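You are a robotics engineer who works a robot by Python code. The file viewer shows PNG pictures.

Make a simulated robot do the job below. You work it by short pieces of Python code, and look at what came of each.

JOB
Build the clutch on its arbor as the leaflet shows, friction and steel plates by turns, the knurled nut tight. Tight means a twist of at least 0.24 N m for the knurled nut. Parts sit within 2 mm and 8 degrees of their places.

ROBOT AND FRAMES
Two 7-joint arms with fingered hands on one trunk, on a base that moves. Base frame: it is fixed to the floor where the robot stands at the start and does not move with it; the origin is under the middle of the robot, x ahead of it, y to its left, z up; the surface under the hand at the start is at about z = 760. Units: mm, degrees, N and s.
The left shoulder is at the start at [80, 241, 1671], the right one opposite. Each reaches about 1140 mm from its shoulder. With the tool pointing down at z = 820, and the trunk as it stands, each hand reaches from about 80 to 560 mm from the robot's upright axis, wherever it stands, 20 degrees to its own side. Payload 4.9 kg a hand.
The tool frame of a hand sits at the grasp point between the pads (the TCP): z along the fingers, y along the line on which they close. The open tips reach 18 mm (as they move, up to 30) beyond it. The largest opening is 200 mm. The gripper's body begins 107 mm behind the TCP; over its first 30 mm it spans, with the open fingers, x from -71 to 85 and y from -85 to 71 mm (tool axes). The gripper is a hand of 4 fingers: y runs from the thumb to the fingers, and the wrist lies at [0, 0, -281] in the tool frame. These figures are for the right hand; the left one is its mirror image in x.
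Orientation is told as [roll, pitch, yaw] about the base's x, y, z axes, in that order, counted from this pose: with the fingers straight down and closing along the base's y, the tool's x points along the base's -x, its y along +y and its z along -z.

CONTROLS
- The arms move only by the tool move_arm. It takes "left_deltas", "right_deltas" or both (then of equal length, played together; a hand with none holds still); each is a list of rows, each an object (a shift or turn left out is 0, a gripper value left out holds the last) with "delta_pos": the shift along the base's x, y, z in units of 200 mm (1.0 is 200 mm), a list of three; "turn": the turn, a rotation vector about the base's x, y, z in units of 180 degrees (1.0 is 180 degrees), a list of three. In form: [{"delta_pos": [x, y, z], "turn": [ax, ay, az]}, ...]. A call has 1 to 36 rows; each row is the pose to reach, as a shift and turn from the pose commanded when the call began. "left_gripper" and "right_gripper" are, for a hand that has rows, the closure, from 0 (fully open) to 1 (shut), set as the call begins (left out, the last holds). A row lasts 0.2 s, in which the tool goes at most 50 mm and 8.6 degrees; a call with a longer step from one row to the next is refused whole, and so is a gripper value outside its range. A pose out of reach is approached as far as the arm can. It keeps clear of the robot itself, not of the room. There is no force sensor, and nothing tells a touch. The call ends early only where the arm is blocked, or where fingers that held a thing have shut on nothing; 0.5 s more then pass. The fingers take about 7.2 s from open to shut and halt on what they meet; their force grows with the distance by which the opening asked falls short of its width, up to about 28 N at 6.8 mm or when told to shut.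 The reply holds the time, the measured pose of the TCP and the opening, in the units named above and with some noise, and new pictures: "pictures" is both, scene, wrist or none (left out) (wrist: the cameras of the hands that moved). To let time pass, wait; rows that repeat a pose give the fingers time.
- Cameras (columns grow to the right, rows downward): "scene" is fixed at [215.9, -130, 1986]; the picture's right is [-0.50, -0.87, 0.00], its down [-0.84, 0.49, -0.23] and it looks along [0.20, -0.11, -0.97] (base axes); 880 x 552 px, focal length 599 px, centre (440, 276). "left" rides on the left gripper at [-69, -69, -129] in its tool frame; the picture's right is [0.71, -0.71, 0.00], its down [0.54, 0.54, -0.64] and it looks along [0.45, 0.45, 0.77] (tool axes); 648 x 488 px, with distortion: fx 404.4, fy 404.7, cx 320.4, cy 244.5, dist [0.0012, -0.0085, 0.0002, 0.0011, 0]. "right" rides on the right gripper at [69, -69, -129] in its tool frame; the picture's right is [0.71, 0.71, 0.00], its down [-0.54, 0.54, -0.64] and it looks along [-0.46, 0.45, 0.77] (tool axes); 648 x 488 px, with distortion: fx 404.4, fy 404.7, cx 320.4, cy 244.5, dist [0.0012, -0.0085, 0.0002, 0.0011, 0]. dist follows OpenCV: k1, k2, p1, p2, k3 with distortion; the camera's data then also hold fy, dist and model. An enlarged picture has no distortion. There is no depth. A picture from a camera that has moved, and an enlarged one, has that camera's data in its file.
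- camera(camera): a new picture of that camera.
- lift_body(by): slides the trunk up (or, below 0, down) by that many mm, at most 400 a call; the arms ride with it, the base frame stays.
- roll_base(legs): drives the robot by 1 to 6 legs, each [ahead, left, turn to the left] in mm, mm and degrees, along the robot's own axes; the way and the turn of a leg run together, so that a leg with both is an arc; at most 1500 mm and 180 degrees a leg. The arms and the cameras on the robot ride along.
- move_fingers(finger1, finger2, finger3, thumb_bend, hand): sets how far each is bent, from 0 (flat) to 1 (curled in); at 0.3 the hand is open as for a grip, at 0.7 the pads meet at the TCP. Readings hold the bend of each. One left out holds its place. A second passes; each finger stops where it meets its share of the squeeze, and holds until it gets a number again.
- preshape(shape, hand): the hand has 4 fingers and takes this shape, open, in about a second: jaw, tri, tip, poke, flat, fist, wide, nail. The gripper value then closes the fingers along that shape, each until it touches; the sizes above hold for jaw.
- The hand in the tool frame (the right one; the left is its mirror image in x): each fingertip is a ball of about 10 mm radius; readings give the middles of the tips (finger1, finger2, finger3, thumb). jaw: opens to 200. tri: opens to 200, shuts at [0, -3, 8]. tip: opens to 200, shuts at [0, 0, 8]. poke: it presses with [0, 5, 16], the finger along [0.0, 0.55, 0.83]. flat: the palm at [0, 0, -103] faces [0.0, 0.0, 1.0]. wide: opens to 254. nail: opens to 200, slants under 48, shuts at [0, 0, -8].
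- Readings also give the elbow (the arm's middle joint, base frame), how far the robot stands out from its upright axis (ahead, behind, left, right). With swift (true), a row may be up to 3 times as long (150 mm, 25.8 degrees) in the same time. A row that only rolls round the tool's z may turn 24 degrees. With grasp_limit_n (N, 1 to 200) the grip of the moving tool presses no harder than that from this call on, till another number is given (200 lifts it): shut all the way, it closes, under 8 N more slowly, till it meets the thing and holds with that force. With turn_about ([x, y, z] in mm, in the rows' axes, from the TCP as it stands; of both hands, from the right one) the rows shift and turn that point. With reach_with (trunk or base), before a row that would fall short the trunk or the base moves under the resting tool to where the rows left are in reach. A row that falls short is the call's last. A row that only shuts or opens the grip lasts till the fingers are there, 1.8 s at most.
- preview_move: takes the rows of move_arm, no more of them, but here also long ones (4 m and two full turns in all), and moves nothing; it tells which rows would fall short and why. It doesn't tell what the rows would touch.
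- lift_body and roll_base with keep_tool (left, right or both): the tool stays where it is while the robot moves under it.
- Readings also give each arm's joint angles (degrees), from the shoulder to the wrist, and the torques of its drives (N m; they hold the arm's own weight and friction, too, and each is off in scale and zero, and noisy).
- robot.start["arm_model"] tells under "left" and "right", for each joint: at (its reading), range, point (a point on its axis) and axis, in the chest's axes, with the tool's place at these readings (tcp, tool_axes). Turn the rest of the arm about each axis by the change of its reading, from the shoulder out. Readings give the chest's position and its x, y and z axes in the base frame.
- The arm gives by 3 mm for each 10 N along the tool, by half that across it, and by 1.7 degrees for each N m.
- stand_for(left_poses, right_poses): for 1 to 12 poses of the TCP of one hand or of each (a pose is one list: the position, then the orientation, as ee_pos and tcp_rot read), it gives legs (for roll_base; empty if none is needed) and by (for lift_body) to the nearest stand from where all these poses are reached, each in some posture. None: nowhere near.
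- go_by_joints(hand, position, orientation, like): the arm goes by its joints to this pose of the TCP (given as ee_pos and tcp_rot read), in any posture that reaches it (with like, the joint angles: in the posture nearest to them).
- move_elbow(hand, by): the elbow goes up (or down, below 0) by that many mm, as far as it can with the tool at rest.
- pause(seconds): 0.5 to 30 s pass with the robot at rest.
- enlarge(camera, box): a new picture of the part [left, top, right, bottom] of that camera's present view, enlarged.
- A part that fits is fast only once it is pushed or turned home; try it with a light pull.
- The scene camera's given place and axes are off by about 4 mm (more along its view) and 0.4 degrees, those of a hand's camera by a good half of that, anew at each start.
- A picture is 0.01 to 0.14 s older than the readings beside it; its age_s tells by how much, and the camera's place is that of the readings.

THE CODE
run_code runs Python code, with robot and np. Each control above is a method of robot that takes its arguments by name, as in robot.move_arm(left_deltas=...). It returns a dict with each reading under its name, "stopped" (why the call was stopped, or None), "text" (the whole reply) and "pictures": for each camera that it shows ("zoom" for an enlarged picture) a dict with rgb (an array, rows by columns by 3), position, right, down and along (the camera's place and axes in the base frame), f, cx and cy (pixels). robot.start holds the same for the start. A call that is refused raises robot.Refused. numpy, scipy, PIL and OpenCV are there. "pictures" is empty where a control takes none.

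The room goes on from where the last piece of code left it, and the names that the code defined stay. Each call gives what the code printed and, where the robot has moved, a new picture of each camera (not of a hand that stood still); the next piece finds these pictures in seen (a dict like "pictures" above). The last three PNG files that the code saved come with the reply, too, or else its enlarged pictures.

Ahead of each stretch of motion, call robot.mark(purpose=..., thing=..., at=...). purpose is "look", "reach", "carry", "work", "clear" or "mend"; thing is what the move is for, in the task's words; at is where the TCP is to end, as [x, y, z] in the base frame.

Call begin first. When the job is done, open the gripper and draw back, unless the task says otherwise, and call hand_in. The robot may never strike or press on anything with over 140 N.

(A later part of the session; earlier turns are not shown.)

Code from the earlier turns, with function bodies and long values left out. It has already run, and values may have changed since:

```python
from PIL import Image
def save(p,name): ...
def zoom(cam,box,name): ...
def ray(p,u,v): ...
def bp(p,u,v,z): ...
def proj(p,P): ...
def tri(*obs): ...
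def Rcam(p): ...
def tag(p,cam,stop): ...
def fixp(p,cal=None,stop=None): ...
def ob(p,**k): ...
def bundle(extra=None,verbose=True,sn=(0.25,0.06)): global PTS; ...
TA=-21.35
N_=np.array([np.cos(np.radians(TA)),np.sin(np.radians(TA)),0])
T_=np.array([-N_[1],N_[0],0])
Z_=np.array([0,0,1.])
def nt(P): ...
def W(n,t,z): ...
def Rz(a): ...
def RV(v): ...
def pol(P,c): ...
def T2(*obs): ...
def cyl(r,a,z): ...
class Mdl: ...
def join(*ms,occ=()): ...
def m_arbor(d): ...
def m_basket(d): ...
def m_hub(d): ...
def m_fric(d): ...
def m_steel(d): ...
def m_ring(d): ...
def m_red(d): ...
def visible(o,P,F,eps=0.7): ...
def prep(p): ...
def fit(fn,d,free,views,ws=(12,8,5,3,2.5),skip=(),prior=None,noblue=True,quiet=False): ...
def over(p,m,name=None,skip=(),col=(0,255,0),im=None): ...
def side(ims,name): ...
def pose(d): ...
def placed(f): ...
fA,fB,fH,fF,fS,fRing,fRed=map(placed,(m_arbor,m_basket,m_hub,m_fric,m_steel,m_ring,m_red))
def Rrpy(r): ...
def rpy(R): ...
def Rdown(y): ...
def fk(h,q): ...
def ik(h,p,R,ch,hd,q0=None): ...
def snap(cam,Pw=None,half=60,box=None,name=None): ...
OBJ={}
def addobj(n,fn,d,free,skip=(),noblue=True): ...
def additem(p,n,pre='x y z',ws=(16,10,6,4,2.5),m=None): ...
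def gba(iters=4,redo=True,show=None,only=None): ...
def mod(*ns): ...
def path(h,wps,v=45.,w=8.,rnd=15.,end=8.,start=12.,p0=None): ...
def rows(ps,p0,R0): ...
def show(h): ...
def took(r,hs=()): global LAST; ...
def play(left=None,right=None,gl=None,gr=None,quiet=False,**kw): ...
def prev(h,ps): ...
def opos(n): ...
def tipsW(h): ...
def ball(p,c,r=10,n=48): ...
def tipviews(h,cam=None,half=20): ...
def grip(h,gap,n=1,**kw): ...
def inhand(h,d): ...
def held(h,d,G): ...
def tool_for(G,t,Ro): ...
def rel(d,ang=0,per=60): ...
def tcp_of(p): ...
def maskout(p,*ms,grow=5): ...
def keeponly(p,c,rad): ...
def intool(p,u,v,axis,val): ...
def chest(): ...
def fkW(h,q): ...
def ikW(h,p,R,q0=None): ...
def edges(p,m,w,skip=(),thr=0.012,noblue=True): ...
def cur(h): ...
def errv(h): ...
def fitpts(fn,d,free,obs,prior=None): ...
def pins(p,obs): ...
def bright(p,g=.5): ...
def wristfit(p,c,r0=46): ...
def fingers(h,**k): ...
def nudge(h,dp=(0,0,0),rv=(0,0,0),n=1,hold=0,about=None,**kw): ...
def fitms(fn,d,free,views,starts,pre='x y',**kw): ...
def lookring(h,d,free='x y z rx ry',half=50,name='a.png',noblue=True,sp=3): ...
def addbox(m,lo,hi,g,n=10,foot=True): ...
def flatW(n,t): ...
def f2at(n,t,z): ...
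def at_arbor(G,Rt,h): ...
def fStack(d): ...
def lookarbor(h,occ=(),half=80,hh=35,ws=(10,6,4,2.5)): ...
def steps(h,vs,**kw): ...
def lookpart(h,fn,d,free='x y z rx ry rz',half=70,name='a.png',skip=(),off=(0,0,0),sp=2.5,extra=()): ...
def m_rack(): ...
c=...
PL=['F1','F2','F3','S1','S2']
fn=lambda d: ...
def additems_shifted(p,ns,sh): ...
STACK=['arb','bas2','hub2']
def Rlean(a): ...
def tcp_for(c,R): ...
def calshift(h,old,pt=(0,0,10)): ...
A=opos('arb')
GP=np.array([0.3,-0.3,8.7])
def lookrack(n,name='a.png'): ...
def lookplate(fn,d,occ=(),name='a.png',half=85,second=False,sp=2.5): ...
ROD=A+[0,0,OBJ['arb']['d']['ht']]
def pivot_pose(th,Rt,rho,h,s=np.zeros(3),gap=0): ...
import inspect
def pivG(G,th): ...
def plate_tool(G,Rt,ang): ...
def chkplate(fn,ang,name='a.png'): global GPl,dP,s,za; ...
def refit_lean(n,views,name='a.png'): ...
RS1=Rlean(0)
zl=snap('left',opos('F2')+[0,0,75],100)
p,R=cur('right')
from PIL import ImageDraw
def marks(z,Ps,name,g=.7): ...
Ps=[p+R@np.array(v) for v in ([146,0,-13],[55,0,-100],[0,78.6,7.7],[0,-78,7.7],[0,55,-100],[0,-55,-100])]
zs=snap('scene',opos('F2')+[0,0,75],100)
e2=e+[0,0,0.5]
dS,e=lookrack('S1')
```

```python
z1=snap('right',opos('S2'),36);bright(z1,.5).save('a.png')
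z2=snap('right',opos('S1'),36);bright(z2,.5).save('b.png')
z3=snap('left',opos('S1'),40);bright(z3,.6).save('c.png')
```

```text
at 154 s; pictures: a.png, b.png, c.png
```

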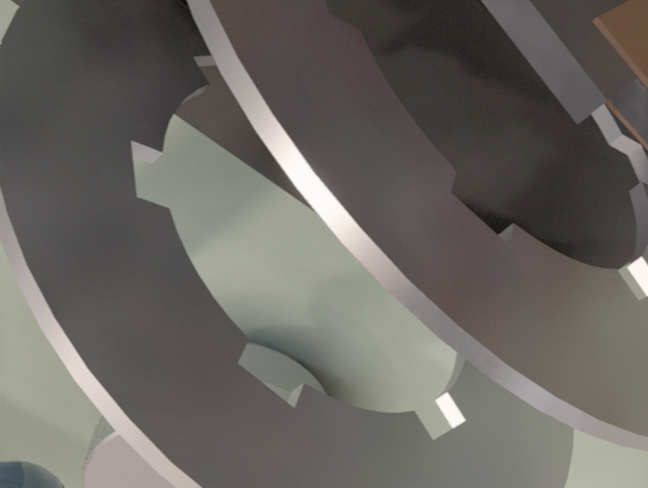

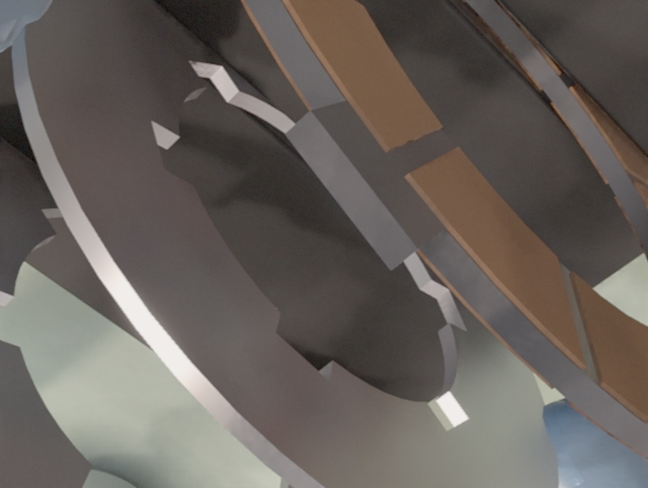

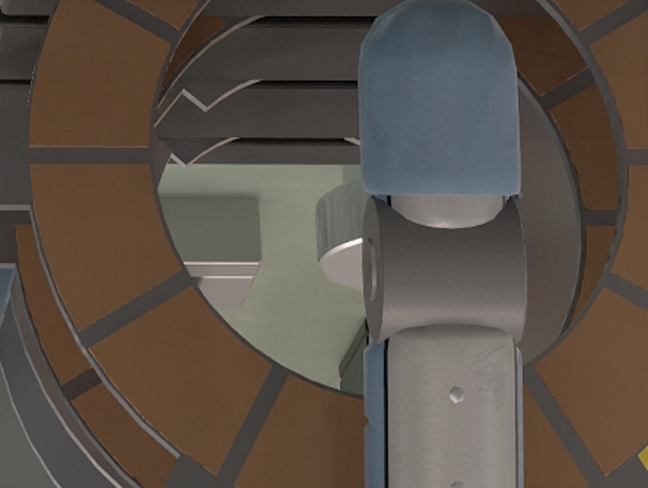

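```python
def pivot_pose(th,Rt,rho,h,s=np.zeros(3),gap=0,sg=1):
    xh=sg*Rt[:,0];xh=xh*[1,1,0];xh=xh/np.linalg.norm(xh);t=np.radians(th);k=min(1,max(0,(th-35)/20));E=ROD+s+xh*(4+k)-Z_*k
    if th<0: E=ROD+s-4*xh;rho=rho-8
    g=E-(rho*np.cos(t)-(h+gap)*np.sin(t))*xh+(rho*np.sin(t)+(h+gap)*np.cos(t))*Z_
    return tcp_for(g,Rt),Rt
PL.remove('S1');GS=inhand('right',dS);dP=dS;GPl=GS
p0,R0_=cur('right');pp=pivot_pose(88,RS1,44,1.4,gap=6,sg=-1)[0]
robot.mark(purpose='carry',thing='steel plate',at=[float(x) for x in A+[0,0,58]])
up=Z_+T_*.035
ps=path('right',[(p0+up*32,RS1,12),(p0+up*32+[0,0,98],RS1),(np.r_[(p0*.45+pp*.55)[:2],956],RS1),(pp-T_*14,RS1),(pp,RS1)],v=36,rnd=14,start=6,end=5)
print(np.array([nt(p) for p,_ in ps]));prev('right',ps)
r=play(right=ps)
dP,GPl,z=lookplate(fS,held('right',dP,GPl),name='a.png')
s,za,Ma=lookarbor('right',occ=[fS(dP)],hh=50,half=90);over(za,join(Ma,fS(dP)),'b.png',im=bright(za,.6))
print('plate to rod tip',nt(pose(dP)[1]-ROD-s))
```

```text
[[ 646.38 -354.37  835.65]
 [ 646.38 -353.96  847.46]
 [ 646.38 -353.64  860.6 ]
 [ 646.38 -353.58  894.03]
 [ 646.38 -353.58  929.48]
 [ 640.78 -341.78  956.15]
 [ 625.59 -309.75  956.17]
 [ 610.39 -277.73  956.11]
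 [ 595.2  -245.7   956.04]
 [ 579.45 -214.21  953.03]
 [ 563.1  -184.05  945.43]
 [ 549.41 -158.81  939.06]
 [ 539.6  -140.07  934.5 ]
 [ 536.47 -126.71  933.04]
 [ 536.26 -120.56  932.94]]
preview 15 every row is in reach
right fingertips at the last pose, as now bent (base frame): [[497.0, -197.0, 927.0], [511.0, -328.0, 925.0], [413.0, -416.0, 928.0], [399.0, -285.0, 925.0]]
TEXT ["right joints allow a turn about the tool's z of: [150.0, -260.0]"]
right t 157.4 pos [455.9, -306.0, 933.4] rot [0.1, -0.2, -110.9] gap 101.0 bend [0.26, 0.5, 0.26, 0.5] 
   tips [[115.7, -0.6, 7.6], [-0.2, 60.3, 7.9], [-115.0, 0.2, 6.1], [0.2, -59.9, 7.9]] 
   q [64.6, 44.4, -103.8, 118.6, 43.5, -101.2, 46.0] tau [0.35, 22.58, 8.7, 13.77, -0.23, 0.17, 0.01] elbow [ 224. -396. 1164.] chest [107.6, 103.3, 1490.9]
   rows 15 miss [-0.76  1.04 -0.13] [-0.22  0.04  0.31]
{'x': 454.42, 'y': -306.78, 'z': 922.73, 'rx': -1.18, 'ry': -1.92, 'rz': -0.01} vis 269 found 229 inl 192 med 0.33
  centre - grip point [-0.68  0.03  1.38] off-plane 0.61 pivot from flat -87.4 side tilt 0.1 spin -32.3
{'x': -0.38, 'y': 1.05, 'z': -1.32} vis 434 found 402 inl 351 med 0.41
plate to rod tip [ -0.3  -11.72  43.04]
at 157 s; pictures: scene, right, a.png, b.png
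```

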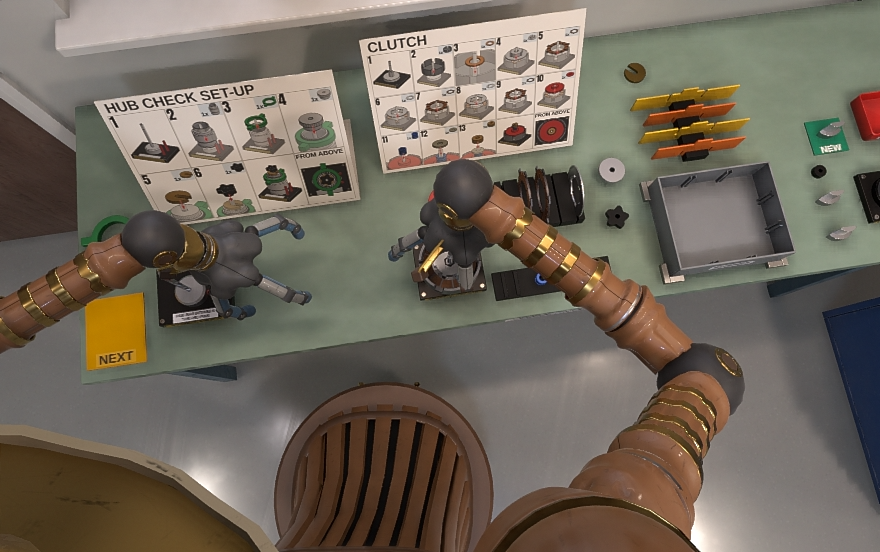

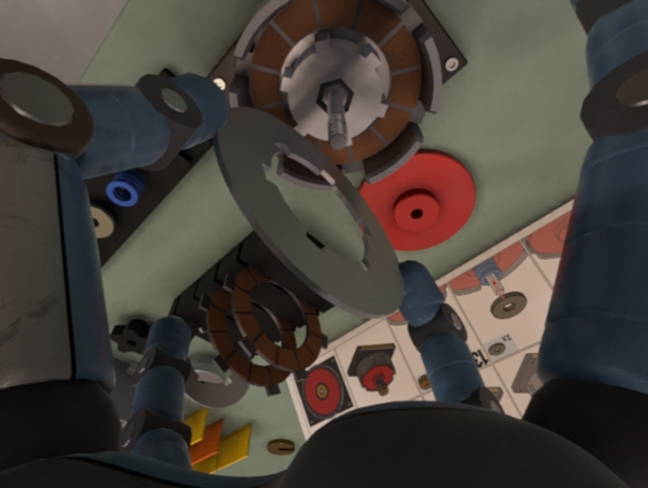

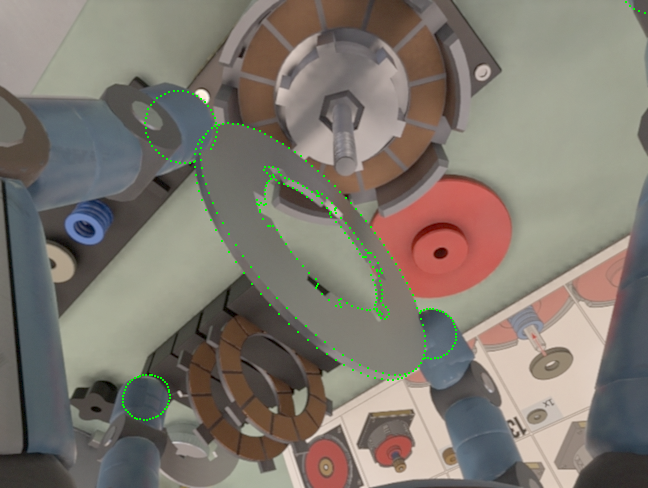

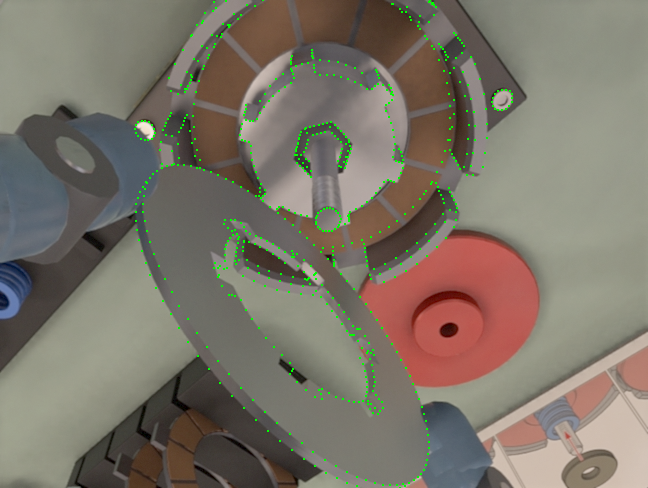

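```python
ps=[pivot_pose(87,RS1,46.5,1.4,s,gap=2,sg=-1)]+[pivot_pose(th,RS1,46.5,1.4,s,sg=-1) for th in (84,78,71,63,55,47,39,31,25,21)]
r=play(right=ps)
dP,GPl,z=lookplate(fS,held('right',dP,pivG(GPl,-22)),name='a.png')
```

```text
STOPPED stopped in row 11 (right hand): the held thing left the tool; the commanded pose is now the measured one
TEXT ["right joints allow a turn about the tool's z of: [150.0, -260.0]", 'stopped in row 11 (right hand): the held thing left the tool; the commanded pose is now the measured one']
right t 159.8 pos [472.3, -261.7, 909.5] rot [0.0, 0.3, -111.5] gap 92.3 bend [0.0, 0.52, 0.0, 0.51] 
   tips [[144.8, -0.1, -12.2], [-0.1, 55.3, 7.8], [-141.7, -0.2, -10.0], [0.0, -55.0, 8.5]] 
   q [60.0, 40.8, -104.4, 116.1, 40.2, -100.3, 49.2] tau [0.78, 20.19, 7.71, 14.6, -0.35, 0.3, 0.07] elbow [ 242. -366. 1145.] chest [107.7, 103.5, 1490.9]
   rows 11 miss [-0.95 -0.73  3.59] [ 0.29 -0.15 -0.13]
{'x': 471.03, 'y': -264.15, 'z': 896.69, 'rx': -0.47, 'ry': -0.75, 'rz': -1.95} vis 266 found 131 inl 73 med 0.85
  centre - grip point [-3.93  0.27  4.55] off-plane -2.77 pivot from flat -21.8 side tilt -1.4 spin -30.8
at 160 s; pictures: scene, right, a.png
```

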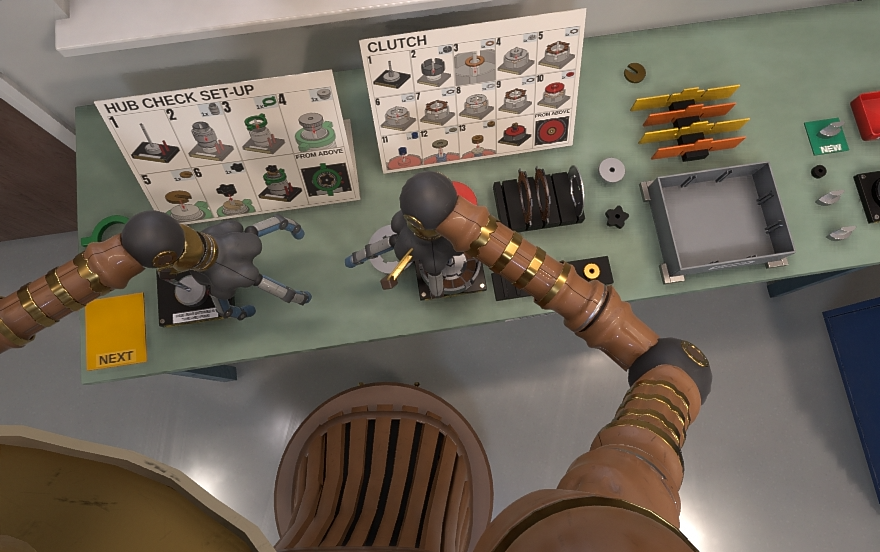

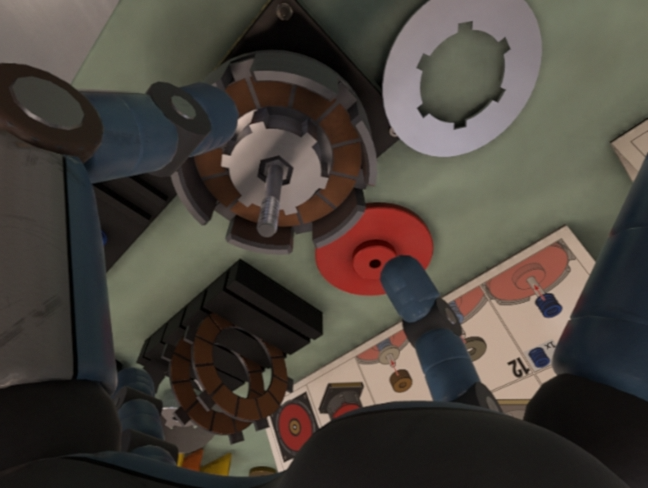

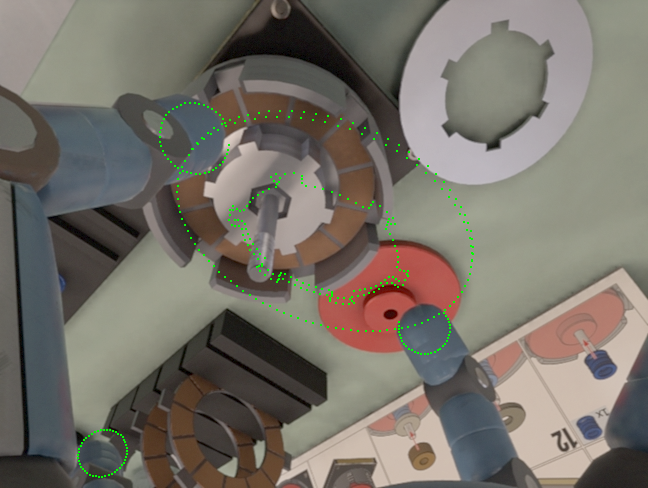

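```python
zr=snap('right');zl=snap('left');
c=bp(fixp(zr),[[463,76]],772) if True else None
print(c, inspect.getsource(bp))
print(OBJ['arb']['d'])
save(zl,'a.png')
```

```text
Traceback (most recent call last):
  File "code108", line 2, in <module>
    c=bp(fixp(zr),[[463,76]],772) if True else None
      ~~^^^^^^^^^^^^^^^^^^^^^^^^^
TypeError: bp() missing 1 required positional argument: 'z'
at 160 s; pictures: none, as the robot has not moved
```

```python
c=np.array(bp(fixp(zr),463,76,772)).ravel();print(c,nt(c));print(OBJ['arb']['d'])
V=[snap('right',c,80),snap('left',c,80),snap('scene',c,80)]
for z,n in zip(V,'abc'): bright(z,.7).save(n+'.png')
```

```text
[ 551.62 -212.06  772.  ] [590.97   3.32 772.  ]
{'x': 459.3451065644407, 'y': -297.01746433906794, 'z': 790.2791573417264, 'a': -21.376448517275676, 'rd': 39.95702050797397, 'rh': 11.580744919800523, 'rh2': 8.077924852779498, 'h1': 27.449745943490523, 'h2': 30.6626202252476, 'rt': 4.013919270715843, 'ht': 90.72884578173532, 'rs': 4.389438635129316, 'hs': -11.220801433544493, 'sx': 51.12028213714119, 'sy': 61.119818853541545, '_in': 418}
at 160 s; pictures: a.png, b.png, c.png
```

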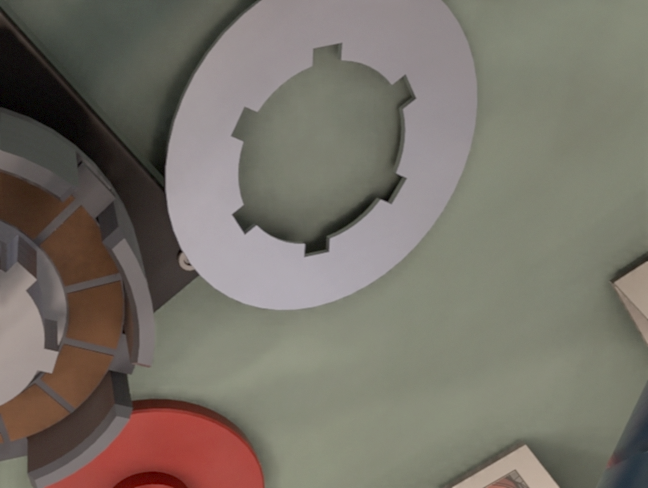

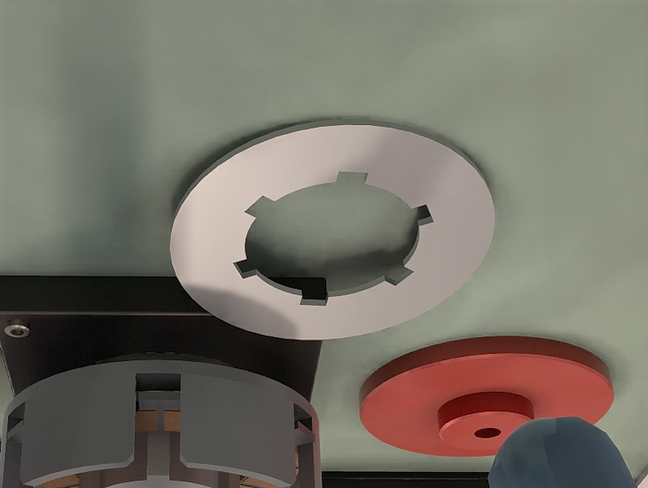

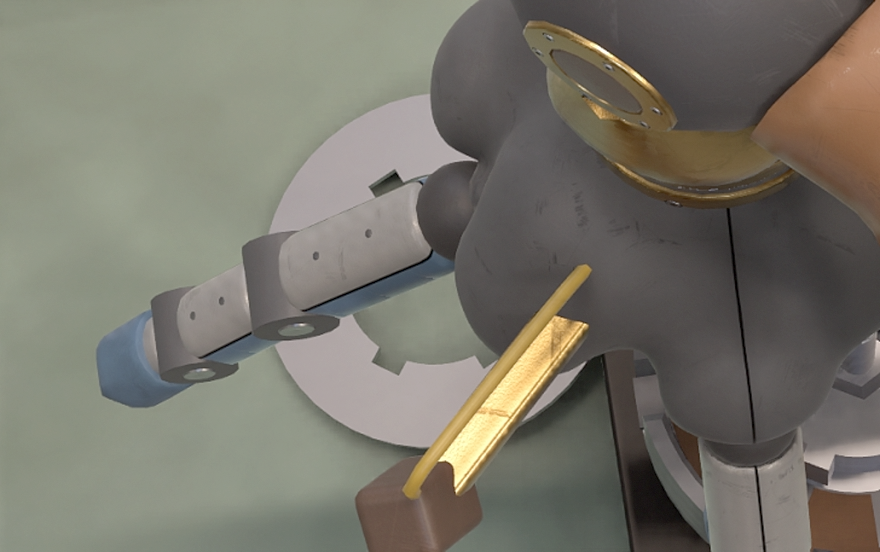

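```python
d={**dS,'x':c[0],'y':c[1],'z':772,'R0':RV(-N_*10),'rx':0,'ry':0,'rz':0,'a':0}
dS=fitms(fS,d,'x y z rx ry a',V[:2],[{'a':a} for a in range(0,60,10)])
dS=fit(fS,dS,'x y z rx ry a',V,ws=(4,2.5))
dS2=fit(fS,dS,'x y z rx ry a ri rt w w2 h',V,ws=(4,2.5))
Ro,t=pose(dS);print(t,nt(t),'normal',nt(Ro[:,2]),np.degrees(np.arccos(Ro[2,2])),'notch dir',np.degrees(np.arctan2(Ro[1,0],Ro[0,0]))-TA)
for z,n in zip(V,'abc'): over(z,join(fS(dS2),mod(*STACK,'red')),n+'.png',im=bright(z,.7))
import linecache
for k in sorted(linecache.cache):
    pass
print([c.cell_contents for c in fS.__closure__]);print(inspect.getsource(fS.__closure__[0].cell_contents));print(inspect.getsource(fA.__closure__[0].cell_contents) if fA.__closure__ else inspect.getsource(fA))
```

```text
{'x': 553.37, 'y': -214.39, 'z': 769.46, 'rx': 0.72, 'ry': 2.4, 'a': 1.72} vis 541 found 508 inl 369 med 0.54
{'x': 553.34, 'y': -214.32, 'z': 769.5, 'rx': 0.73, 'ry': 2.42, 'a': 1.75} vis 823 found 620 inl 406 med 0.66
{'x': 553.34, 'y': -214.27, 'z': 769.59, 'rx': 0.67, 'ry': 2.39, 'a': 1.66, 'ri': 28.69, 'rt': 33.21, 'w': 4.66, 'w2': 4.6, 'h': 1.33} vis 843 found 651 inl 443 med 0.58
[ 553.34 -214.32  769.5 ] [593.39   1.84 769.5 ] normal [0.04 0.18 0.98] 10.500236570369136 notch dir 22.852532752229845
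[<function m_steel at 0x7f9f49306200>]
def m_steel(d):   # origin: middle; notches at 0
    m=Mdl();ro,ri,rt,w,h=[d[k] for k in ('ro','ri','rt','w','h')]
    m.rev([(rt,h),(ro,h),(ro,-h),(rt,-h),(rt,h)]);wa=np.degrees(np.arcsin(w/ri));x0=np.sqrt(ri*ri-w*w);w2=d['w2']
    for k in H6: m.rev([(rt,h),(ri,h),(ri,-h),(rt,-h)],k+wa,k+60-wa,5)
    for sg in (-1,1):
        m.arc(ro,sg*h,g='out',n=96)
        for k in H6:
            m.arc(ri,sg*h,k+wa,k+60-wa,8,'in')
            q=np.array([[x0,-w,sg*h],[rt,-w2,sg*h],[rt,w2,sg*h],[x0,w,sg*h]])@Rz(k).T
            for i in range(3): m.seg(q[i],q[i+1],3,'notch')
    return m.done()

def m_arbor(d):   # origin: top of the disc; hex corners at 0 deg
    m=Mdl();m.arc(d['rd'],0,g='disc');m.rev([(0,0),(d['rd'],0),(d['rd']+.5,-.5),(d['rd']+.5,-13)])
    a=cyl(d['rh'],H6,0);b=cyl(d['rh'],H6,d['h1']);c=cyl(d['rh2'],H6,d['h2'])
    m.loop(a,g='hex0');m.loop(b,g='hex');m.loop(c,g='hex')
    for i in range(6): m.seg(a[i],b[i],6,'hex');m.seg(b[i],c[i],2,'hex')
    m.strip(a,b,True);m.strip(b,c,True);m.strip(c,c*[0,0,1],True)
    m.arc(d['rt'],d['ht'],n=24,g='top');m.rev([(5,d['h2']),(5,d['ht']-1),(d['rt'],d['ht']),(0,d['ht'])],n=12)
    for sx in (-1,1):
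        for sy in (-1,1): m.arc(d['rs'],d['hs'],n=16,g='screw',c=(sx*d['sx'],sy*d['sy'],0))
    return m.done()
at 160 s; pictures: a.png, b.png, c.png
```

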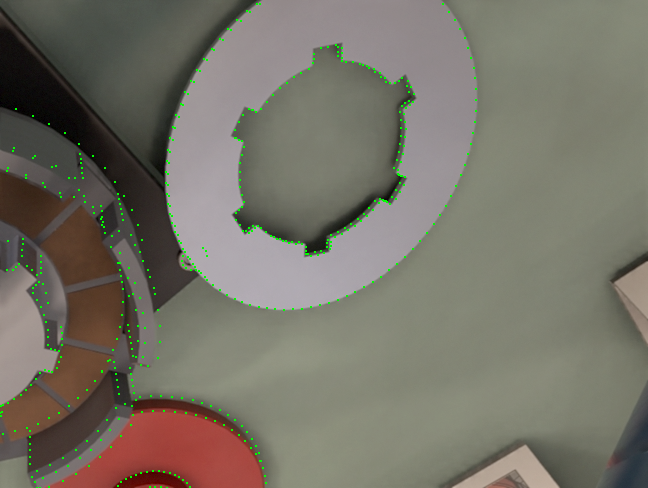

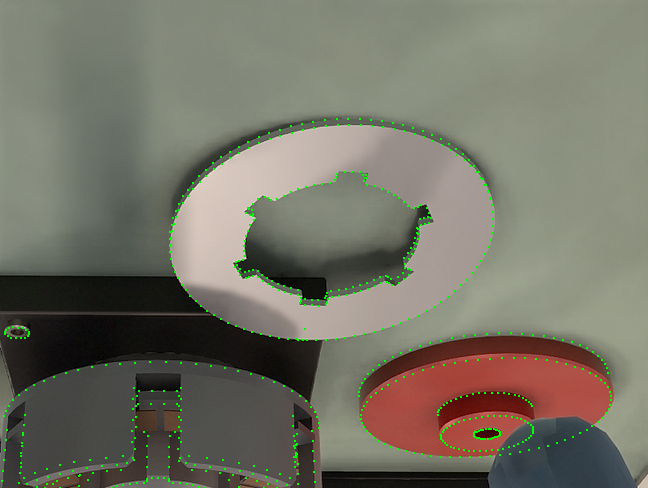

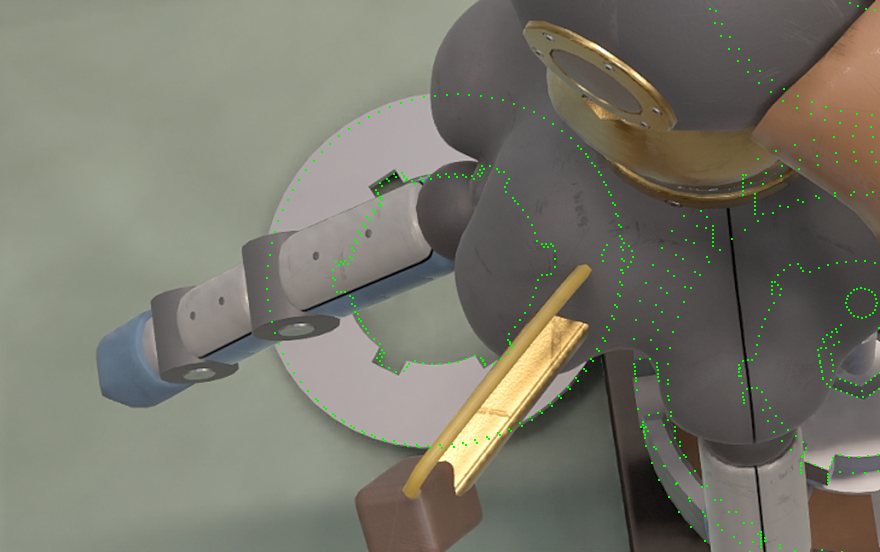

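```python
cb=W(596,-39,776)
Vz=[snap('right',cb,30),snap('left',cb,35),snap('left',W(476,-39,772),35)]
for z,n in zip(Vz,'abc'): bright(z,.45).save(n+'.png')
for h in ('right','left'):
    sh,za,Ma=lookarbor(h,hh=20,half=95);print(h,sh)
```

```text
{'x': -1.14, 'y': -0.85, 'z': -0.18} vis 511 found 429 inl 368 med 0.44
right [-1.14 -0.85 -0.18]
{'x': 0.38, 'y': 0.63, 'z': -0.5} vis 393 found 358 inl 321 med 0.21
left [ 0.38  0.63 -0.5 ]
at 160 s; pictures: a.png, b.png, c.png
```

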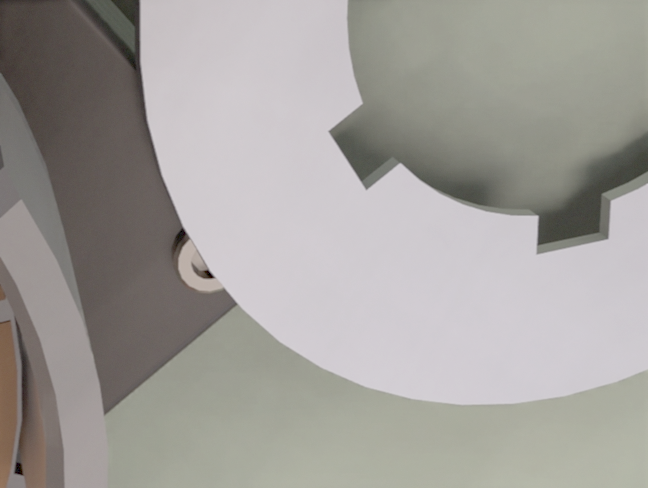

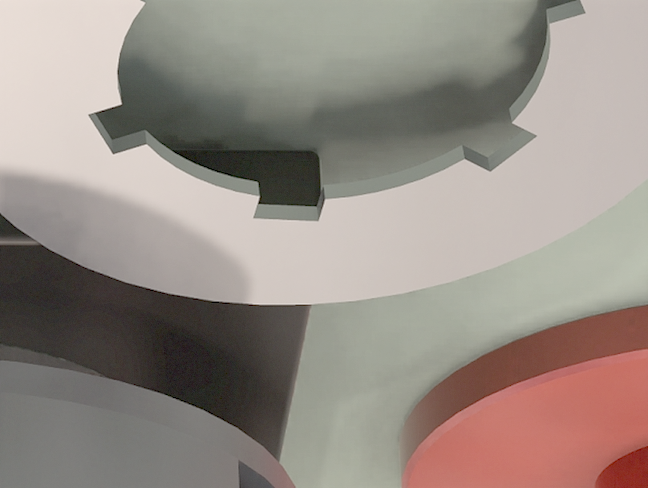

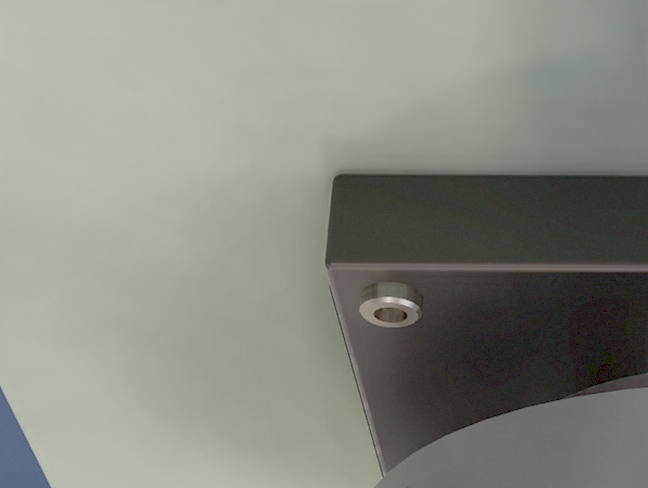

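```python
zs=snap('scene',opos('red'),70);zl=snap('left',opos('red'),70);zr=snap('right',opos('red'),70)
for z in (zl,zr): z['_occ']=[mod(*STACK)]
dR=fit(OBJ['red']['fn'],OBJ['red']['d'],'x y z',[zl,zr],ws=(8,5,3,2.5));print('red',nt(pose(dR)[1]),nt(opos('red')),dR)
dS={**dS2};print(nt(A))
TZ=759.5
def sd_cyl(P,c,r,z0,z1):
    a=np.linalg.norm(P[:,:2]-c[:2],axis=1)-r;b=np.maximum(P[:,2]-z1,z0-P[:,2]);return np.hypot(np.maximum(a,0),np.maximum(b,0))+np.minimum(np.maximum(a,b),0)
def sd_box(P,lo,hi):
    Q=np.array([nt(p) for p in P]);q=np.maximum(np.array(lo)-Q,Q-np.array(hi));return np.linalg.norm(np.maximum(q,0),axis=1)+np.minimum(q.max(1),0)
def clear(c,R,gap,idle):
    p=tcp_for(c,R);u=np.linspace(0,1,28)[:,None];out={}
    F={'+x':np.array([55,0,-108])*(1-u)+u*np.array([idle[0],0,idle[1]]),'-x':np.array([-55,0,-108])*(1-u)+u*np.array([-idle[0],0,idle[1]]),'f':np.array([[0,gap/2+10,8]]),'th':np.array([[0,-gap/2-10,8]])}
    an=nt(A);rc=opos('red')
    for k,L in F.items():
        P=p+(L+[.3,-.3,.7])@R.T
        for n,dd in (('basket',sd_cyl(P,A,62.2,A[2],A[2]+38)-12),('base',sd_box(P,[an[0]-60,an[1]-70,700],[an[0]+60,an[1]+70,776])-10.3),('red',np.minimum(sd_cyl(P,rc,52.5,700,769.5),sd_cyl(P,rc,19.5,700,780))-10.3),('table',P[:,2]-TZ-10.3)):
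            if dd.min()<6: out[k+' '+n]=round(float(dd.min()),1)
    return out
for (n_,t_,yw,g,idl) in [(593.4,1.8,10,116,(146,-13)),(593.4,1.8,10,101,(116,7)),(584,0,14,116,(146,-13)),(575,-2,18,116,(146,-13)),(579.5,-1,18,101,(116,7)),(579.5,-1,19,101,(116,7)),(579.5,-4,19,101,(116,7)),(575,-2,21,101,(116,7))]:
    print(n_,t_,yw,g,clear(W(n_,t_,TZ+11.5),Rdown(TA-90+yw),g,idl))
```

```text
{'x': 575.35, 'y': -375.46, 'z': 757.64} vis 368 found 339 inl 252 med 0.58
red [ 672.56 -140.23  757.64] [ 672.07 -138.46  759.  ] {'x': 575.3500069858623, 'y': -375.45696608554334, 'z': 757.6405102826595, 'ro': 52.05525208673796, 'hf': 10.530282436715764, 'h': 20.685677116161457, 'rb': 19.1301843313821, 'ri': 5.461740063470301, '_in': 252}
[ 535.96 -109.4   790.28]
593.4 1.8 10 116 {'-x basket': 2.5, 'f table': 1.2, 'th table': 1.2}
593.4 1.8 10 101 {'+x table': 2.2, '-x basket': 1.7, '-x red': 1.5, '-x table': 2.2, 'f table': 1.2, 'th table': 1.2}
584 0 14 116 {'-x basket': 0.5, 'f table': 1.2, 'th table': 1.2}
575 -2 18 116 {'-x basket': -1.1, 'f table': 1.2, 'th table': 1.2}
579.5 -1 18 101 {'+x table': 2.2, '-x basket': 0.7, '-x red': 0.4, '-x table': 2.2, 'f table': 1.2, 'th table': 1.2}
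579.5 -1 19 101 {'+x table': 2.2, '-x basket': 2.3, '-x red': -1.0, '-x table': 2.2, 'f table': 1.2, 'th table': 1.2}
579.5 -4 19 101 {'+x table': 2.2, '-x basket': 1.3, '-x red': -2.3, '-x table': 2.2, 'f table': 1.2, 'th base': 5.4, 'th table': 1.2}
575 -2 21 101 {'+x table': 2.2, '-x basket': 0.7, '-x red': -0.3, '-x table': 2.2, 'f table': 1.2, 'th base': 5.4, 'th table': 1.2}
at 160 s; pictures: 576_zoom.png, 578_zoom.png, 580_zoom.png
```

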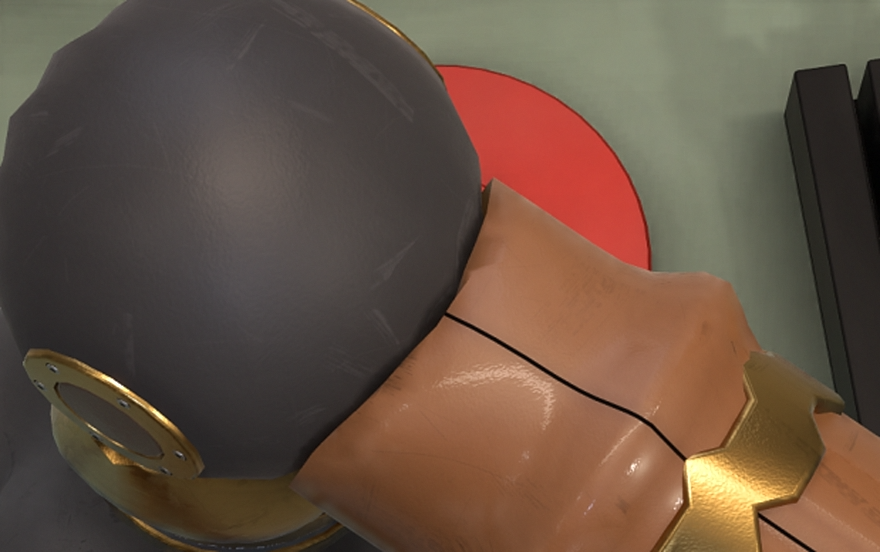

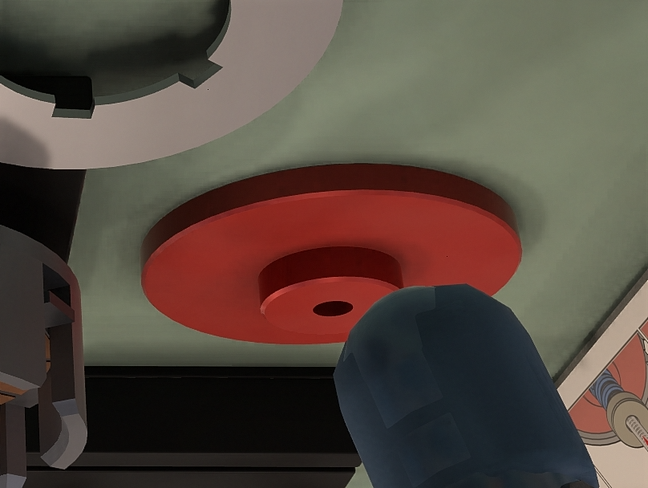

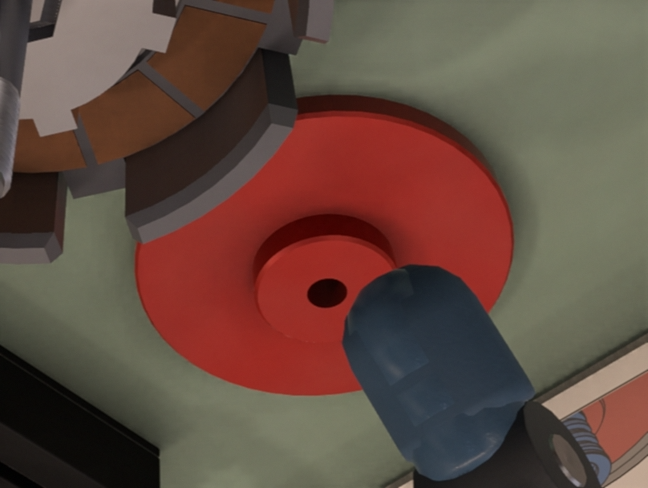

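```python
OBJ['red']['d']=dR
print([nt(t) for t in tipsW('left')]);pl,Rl=cur('left');print(nt(pl),'cam',nt(pl+Rl@[-69,-69,-129]))
def Rpin(yw,roll):
    ax=Rz(yw)@T_;return RV(ax*roll)@Rdown(TA-90+yw)
Rp=Rpin(15.5,1.3);print(nt(Rp[:,1]),nt(Rp[:,0]))
cg=W(585,-2,pose(dS)[1][2]+1.3);pg=tcp_for(cg,Rp)
print(clear(cg+[0,0,1],Rp,128,(146,-13)),clear(cg+[0,0,1],Rp,101,(116,7)))
p0,R0_=cur('right')
ps=path('right',[(np.r_[pg[:2],858],Rp),(pg+[0,0,32],Rp)],v=30,rnd=15)
def fpts(p,R,tips):
    u=np.linspace(0,1,12)[:,None];o=[]
    for t in tips:
        t=np.array(t,float);m=np.r_[t[:2]/np.linalg.norm(t[:2])*55,-108];o.append(m*(1-u)+u*t)
    return p+np.vstack(o)@R.T
LT=np.array(tipsW('left'));Lp=fpts(pl,Rl,(LT-pl)@Rl)
for p,R in ps:
    P=fpts(p,R,[[146,0,-13],[-146,0,-13],[0,74,8],[0,-74,8]])
    print(nt(p),'left hand %.0f'%np.linalg.norm(P[:,None]-Lp[None],axis=2).min(),'cam %.0f'%np.linalg.norm(p+R@[69,-69,-129]-Lp,axis=1).min(),'basket %.0f'%sd_cyl(P,A,62.2,790,828.3).min(),'rod %.0f'%sd_cyl(P,A,5,790,881).min())
prev('right',ps)
```

```text
[array([486.59, 279.9 , 873.57]), array([486.93, 167.12, 914.35]), array([606.92, 168.49, 914.83]), array([605.31, 280.82, 873.26])]
[546.35 226.89 901.73] cam [545.14 362.66 989.64]
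[ 0.96  0.27 -0.02] [-0.27  0.96  0.  ]
{'-x basket': 5.6, 'f table': 0.4, 'th table': 3.8} {'+x table': 3.1, '-x basket': 2.8, '-x red': 0.2, '-x table': 3.1, 'f table': 0.7, 'th table': 3.5}
[541.62 -61.86 903.07] left hand 97 cam 201 basket 70 rod 78
[554.17 -44.81 890.2 ] left hand 86 cam 184 basket 57 rod 75
[569.09 -24.53 874.89] left hand 78 cam 163 basket 44 rod 69
[583.31  -5.22 858.44] left hand 79 cam 144 basket 36 rod 77
[585.56  -2.16 835.61] left hand 85 cam 132 basket 28 rod 75
[585.56  -2.16 819.74] left hand 93 cam 127 basket 28 rod 73
[585.56  -2.16 811.58] left hand 97 cam 125 basket 28 rod 73
preview 7 every row is in reach
right fingertips at the last pose, as now bent (base frame): [[560.0, -70.0, 824.0], [599.0, -220.0, 802.0], [530.0, -360.0, 824.0], [489.0, -209.0, 804.0]]
at 160 s; pictures: scene
```

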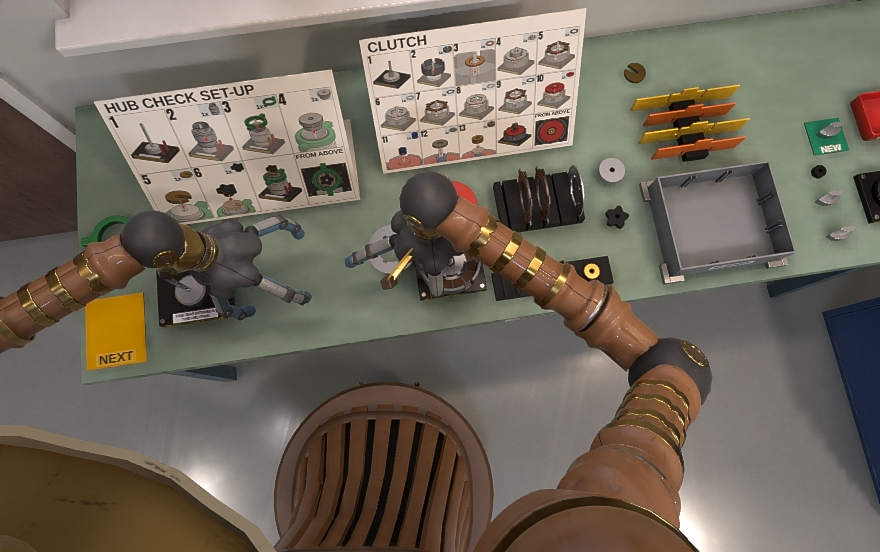

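```python
robot.mark(purpose='mend',thing='steel plate',at=[float(x) for x in pg])
ps=path('right',[(np.r_[pg[:2],858],Rp),(pg+[0,0,12],Rp)],v=28,rnd=15)
r=play(right=ps,gr=130)
def lookS(d,name='a.png'):
    zr=snap('right',pose(d)[1],85);zl=snap('left',pose(d)[1],75)
    zr['_occ']=[mod(*STACK)]
    d1=fitms(fS,d,'x y z rx ry a',[zr],[{}]);d2=fitms(fS,d,'x y z rx ry a',[zl],[{}])
    for dd,nm in ((d1,'right'),(d2,'left')):
        Ro,t=pose(dd);nz=Ro[:,2]*np.sign(Ro[2,2]);low=t[2]-53*np.sqrt(1-nz[2]**2)-1.33
        print(nm,'centre',nt(t),'normal',np.round(nt(nz)*100,1),'table %.2f'%low,'centre-GP',(t-cur('right')[0])@cur('right')[1]-GP)
        for k in (1,3):
            b=tipsW('right')[k];o=(b-t)@nz;print('    tip',k,'above table %.1f'%(b[2]-low),'above plate plane %.1f'%o,'radial %.1f'%np.linalg.norm(b-t-o*nz))
    over(zr,join(fS(d1),*[ball(zr,c) for c in tipsW('right')]),'a.png',im=bright(zr,.7))
    over(zl,join(fS(d2),*[ball(zl,c) for c in tipsW('right')]),'b.png',im=bright(zl,.7))
    return d1,d2
d1,d2=lookS(dS)
```

```text
TEXT ["right joints allow a turn about the tool's z of: [160.0, -240.0]"]
right t 162.1 pos [545.4, -215.1, 791.0] rot [-1.4, -0.2, -96.1] gap 128.6 bend [0.0, 0.44, 0.0, 0.45] 
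   tips [[146.3, 0.3, -12.9], [-0.2, 74.1, 8.6], [-146.0, -0.2, -13.7], [-0.3, -74.8, 8.4]] 
   q [41.3, 38.9, -100.9, 93.1, 38.7, -86.6, 35.3] tau [0.4, 24.25, 7.51, 14.71, -0.33, 0.24, 0.04] elbow [ 310. -297. 1138.] chest [107.7, 103.5, 1491.5]
   rows 8 miss [-0.36  0.83 -0.04] [-0.21  0.1  -0.38]
{'x': 551.45, 'y': -213.1, 'z': 771.44, 'rx': 0.48, 'ry': -0.0, 'a': 1.81} vis 281 found 277 inl 212 med 0.48
{'x': 554.02, 'y': -212.52, 'z': 770.41, 'rx': 0.21, 'ry': -0.01, 'a': 1.93} vis 287 found 239 inl 209 med 0.17
right centre [591.19   2.28 771.44] normal [ 0.3 16.6 98.6] table 761.32 centre-GP [ 1.81  7.83 11.22]
    tip 1 above table 19.8 above plate plane 12.3 radial 66.4
    tip 3 above table 23.6 above plate plane 9.2 radial 82.7
left centre [593.36   3.76 770.41] normal [ 0.1 17.  98.5] table 760.06 centre-GP [ 2.68 10.34 12.19]
    tip 1 above table 21.1 above plate plane 13.0 radial 64.0
    tip 3 above table 24.9 above plate plane 10.0 radial 85.2
at 162 s; pictures: scene, right, a.png, b.png
```

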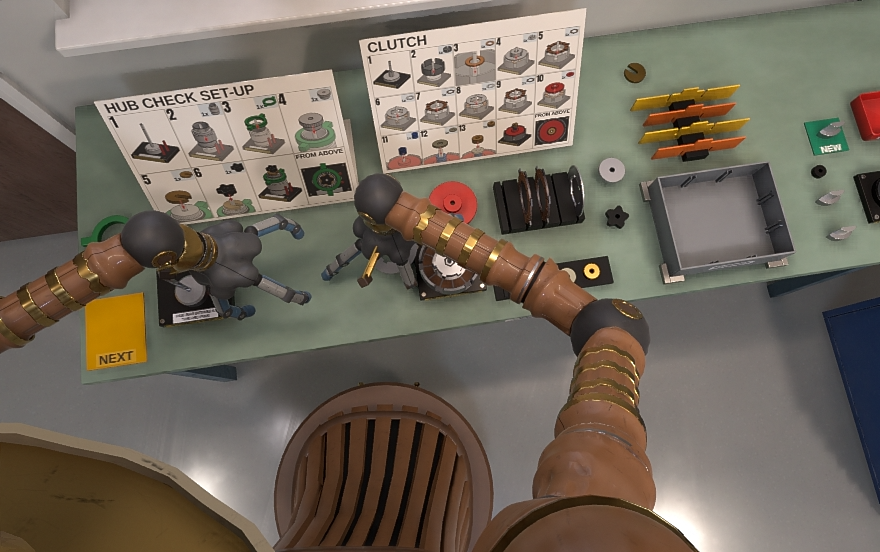

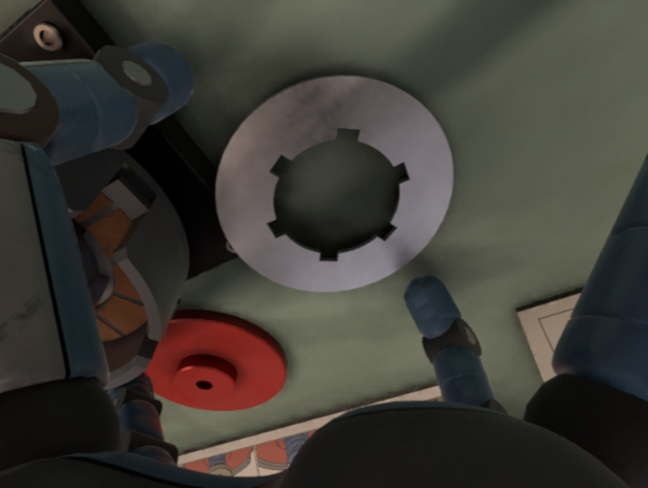

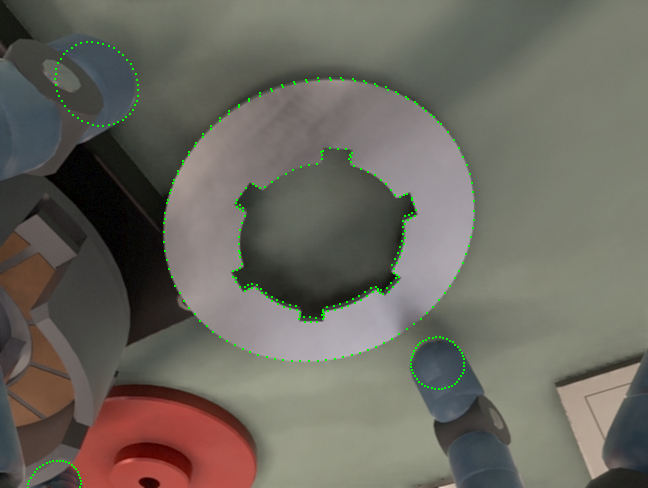

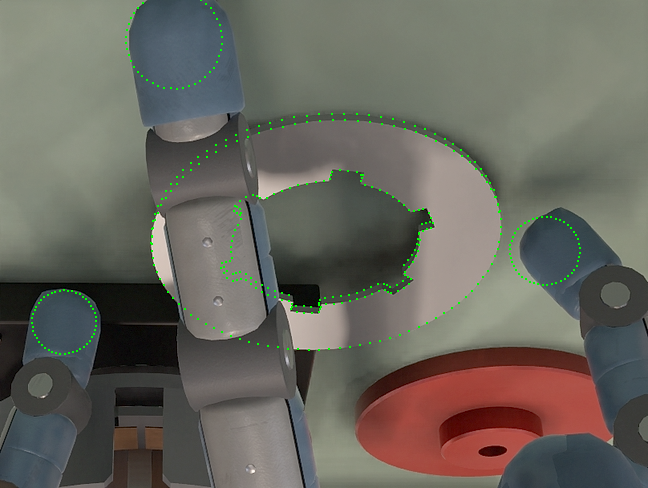

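```python
TZ=760.
for yw in (7,8,9): print(yw,clear(W(593.7,0,TZ+11.1),Rpin(yw,.4),114,(146,-13)),clear(W(593.7,0,TZ+11.1),Rpin(yw,.4),101,(116,7)))
Rp=Rpin(9,.4);cg=pose(d1)[1]-T_*3+[0,0,2.6];pg=tcp_for(cg,Rp);p0,R0_=cur('right')
ps=path('right',[(pg+[0,0,6],Rp),(pg,Rp)],v=6,w=3,rnd=6,start=5,end=3)
r=play(right=ps,gr=114)
d1,d2=lookS(d1)
```

```text
7 {'-x basket': -2.4, 'f table': 0.3, 'th table': 1.3} {'+x table': 1.8, '-x basket': -3.4, '-x base': 1.3, '-x table': 1.8, 'f table': 0.4, 'th table': 1.2}
8 {'-x basket': -0.6, 'f table': 0.3, 'th table': 1.3} {'+x table': 1.8, '-x basket': -1.6, '-x base': 3.3, '-x red': 5.1, '-x table': 1.8, 'f table': 0.4, 'th table': 1.2}
9 {'-x basket': 1.3, 'f table': 0.3, 'th table': 1.3} {'+x table': 1.8, '-x basket': 0.2, '-x base': 5.3, '-x red': 3.4, '-x table': 1.8, 'f table': 0.4, 'th table': 1.2}
TEXT ["right joints allow a turn about the tool's z of: [160.0, -240.0]"]
right t 163.4 pos [553.0, -215.6, 781.1] rot [-0.4, 0.3, -101.8] gap 113.8 bend [0.0, 0.47, 0.0, 0.47] 
   tips [[146.3, 0.3, -12.9], [0.0, 65.4, 7.6], [-142.6, -0.1, -10.8], [-0.6, -65.4, 7.5]] 
   q [41.5, 37.1, -99.6, 91.5, 37.0, -85.4, 38.8] tau [0.02, 23.96, 7.52, 14.8, -0.34, 0.23, 0.04] elbow [ 300. -291. 1131.] chest [107.7, 103.5, 1491.5]
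   rows 4 miss [ 0.34  0.74 -0.17] [ 0.24 -0.1   0.57]
{'x': 551.56, 'y': -212.87, 'z': 771.69, 'rx': 0.5, 'ry': -0.08, 'a': 1.92} vis 284 found 280 inl 222 med 0.43
{'x': 554.02, 'y': -212.47, 'z': 770.38, 'rx': 0.18, 'ry': -0.03, 'a': 1.89} vis 291 found 269 inl 232 med 0.21
right centre [591.2    2.55 771.69] normal [ 0.2 16.5 98.6] table 761.61 centre-GP [2.37 0.39 2.19]
    tip 1 above table 13.0 above plate plane 4.3 radial 65.3
    tip 3 above table 13.9 above plate plane 1.3 radial 65.6
left centre [593.36   3.81 770.38] normal [ 0.1 17.1 98.5] table 760.00 centre-GP [3.26 2.73 3.5 ]
    tip 1 above table 14.6 above plate plane 5.4 radial 63.0
    tip 3 above table 15.5 above plate plane 2.3 radial 68.1
at 163 s; pictures: scene, right, a.png, b.png
```

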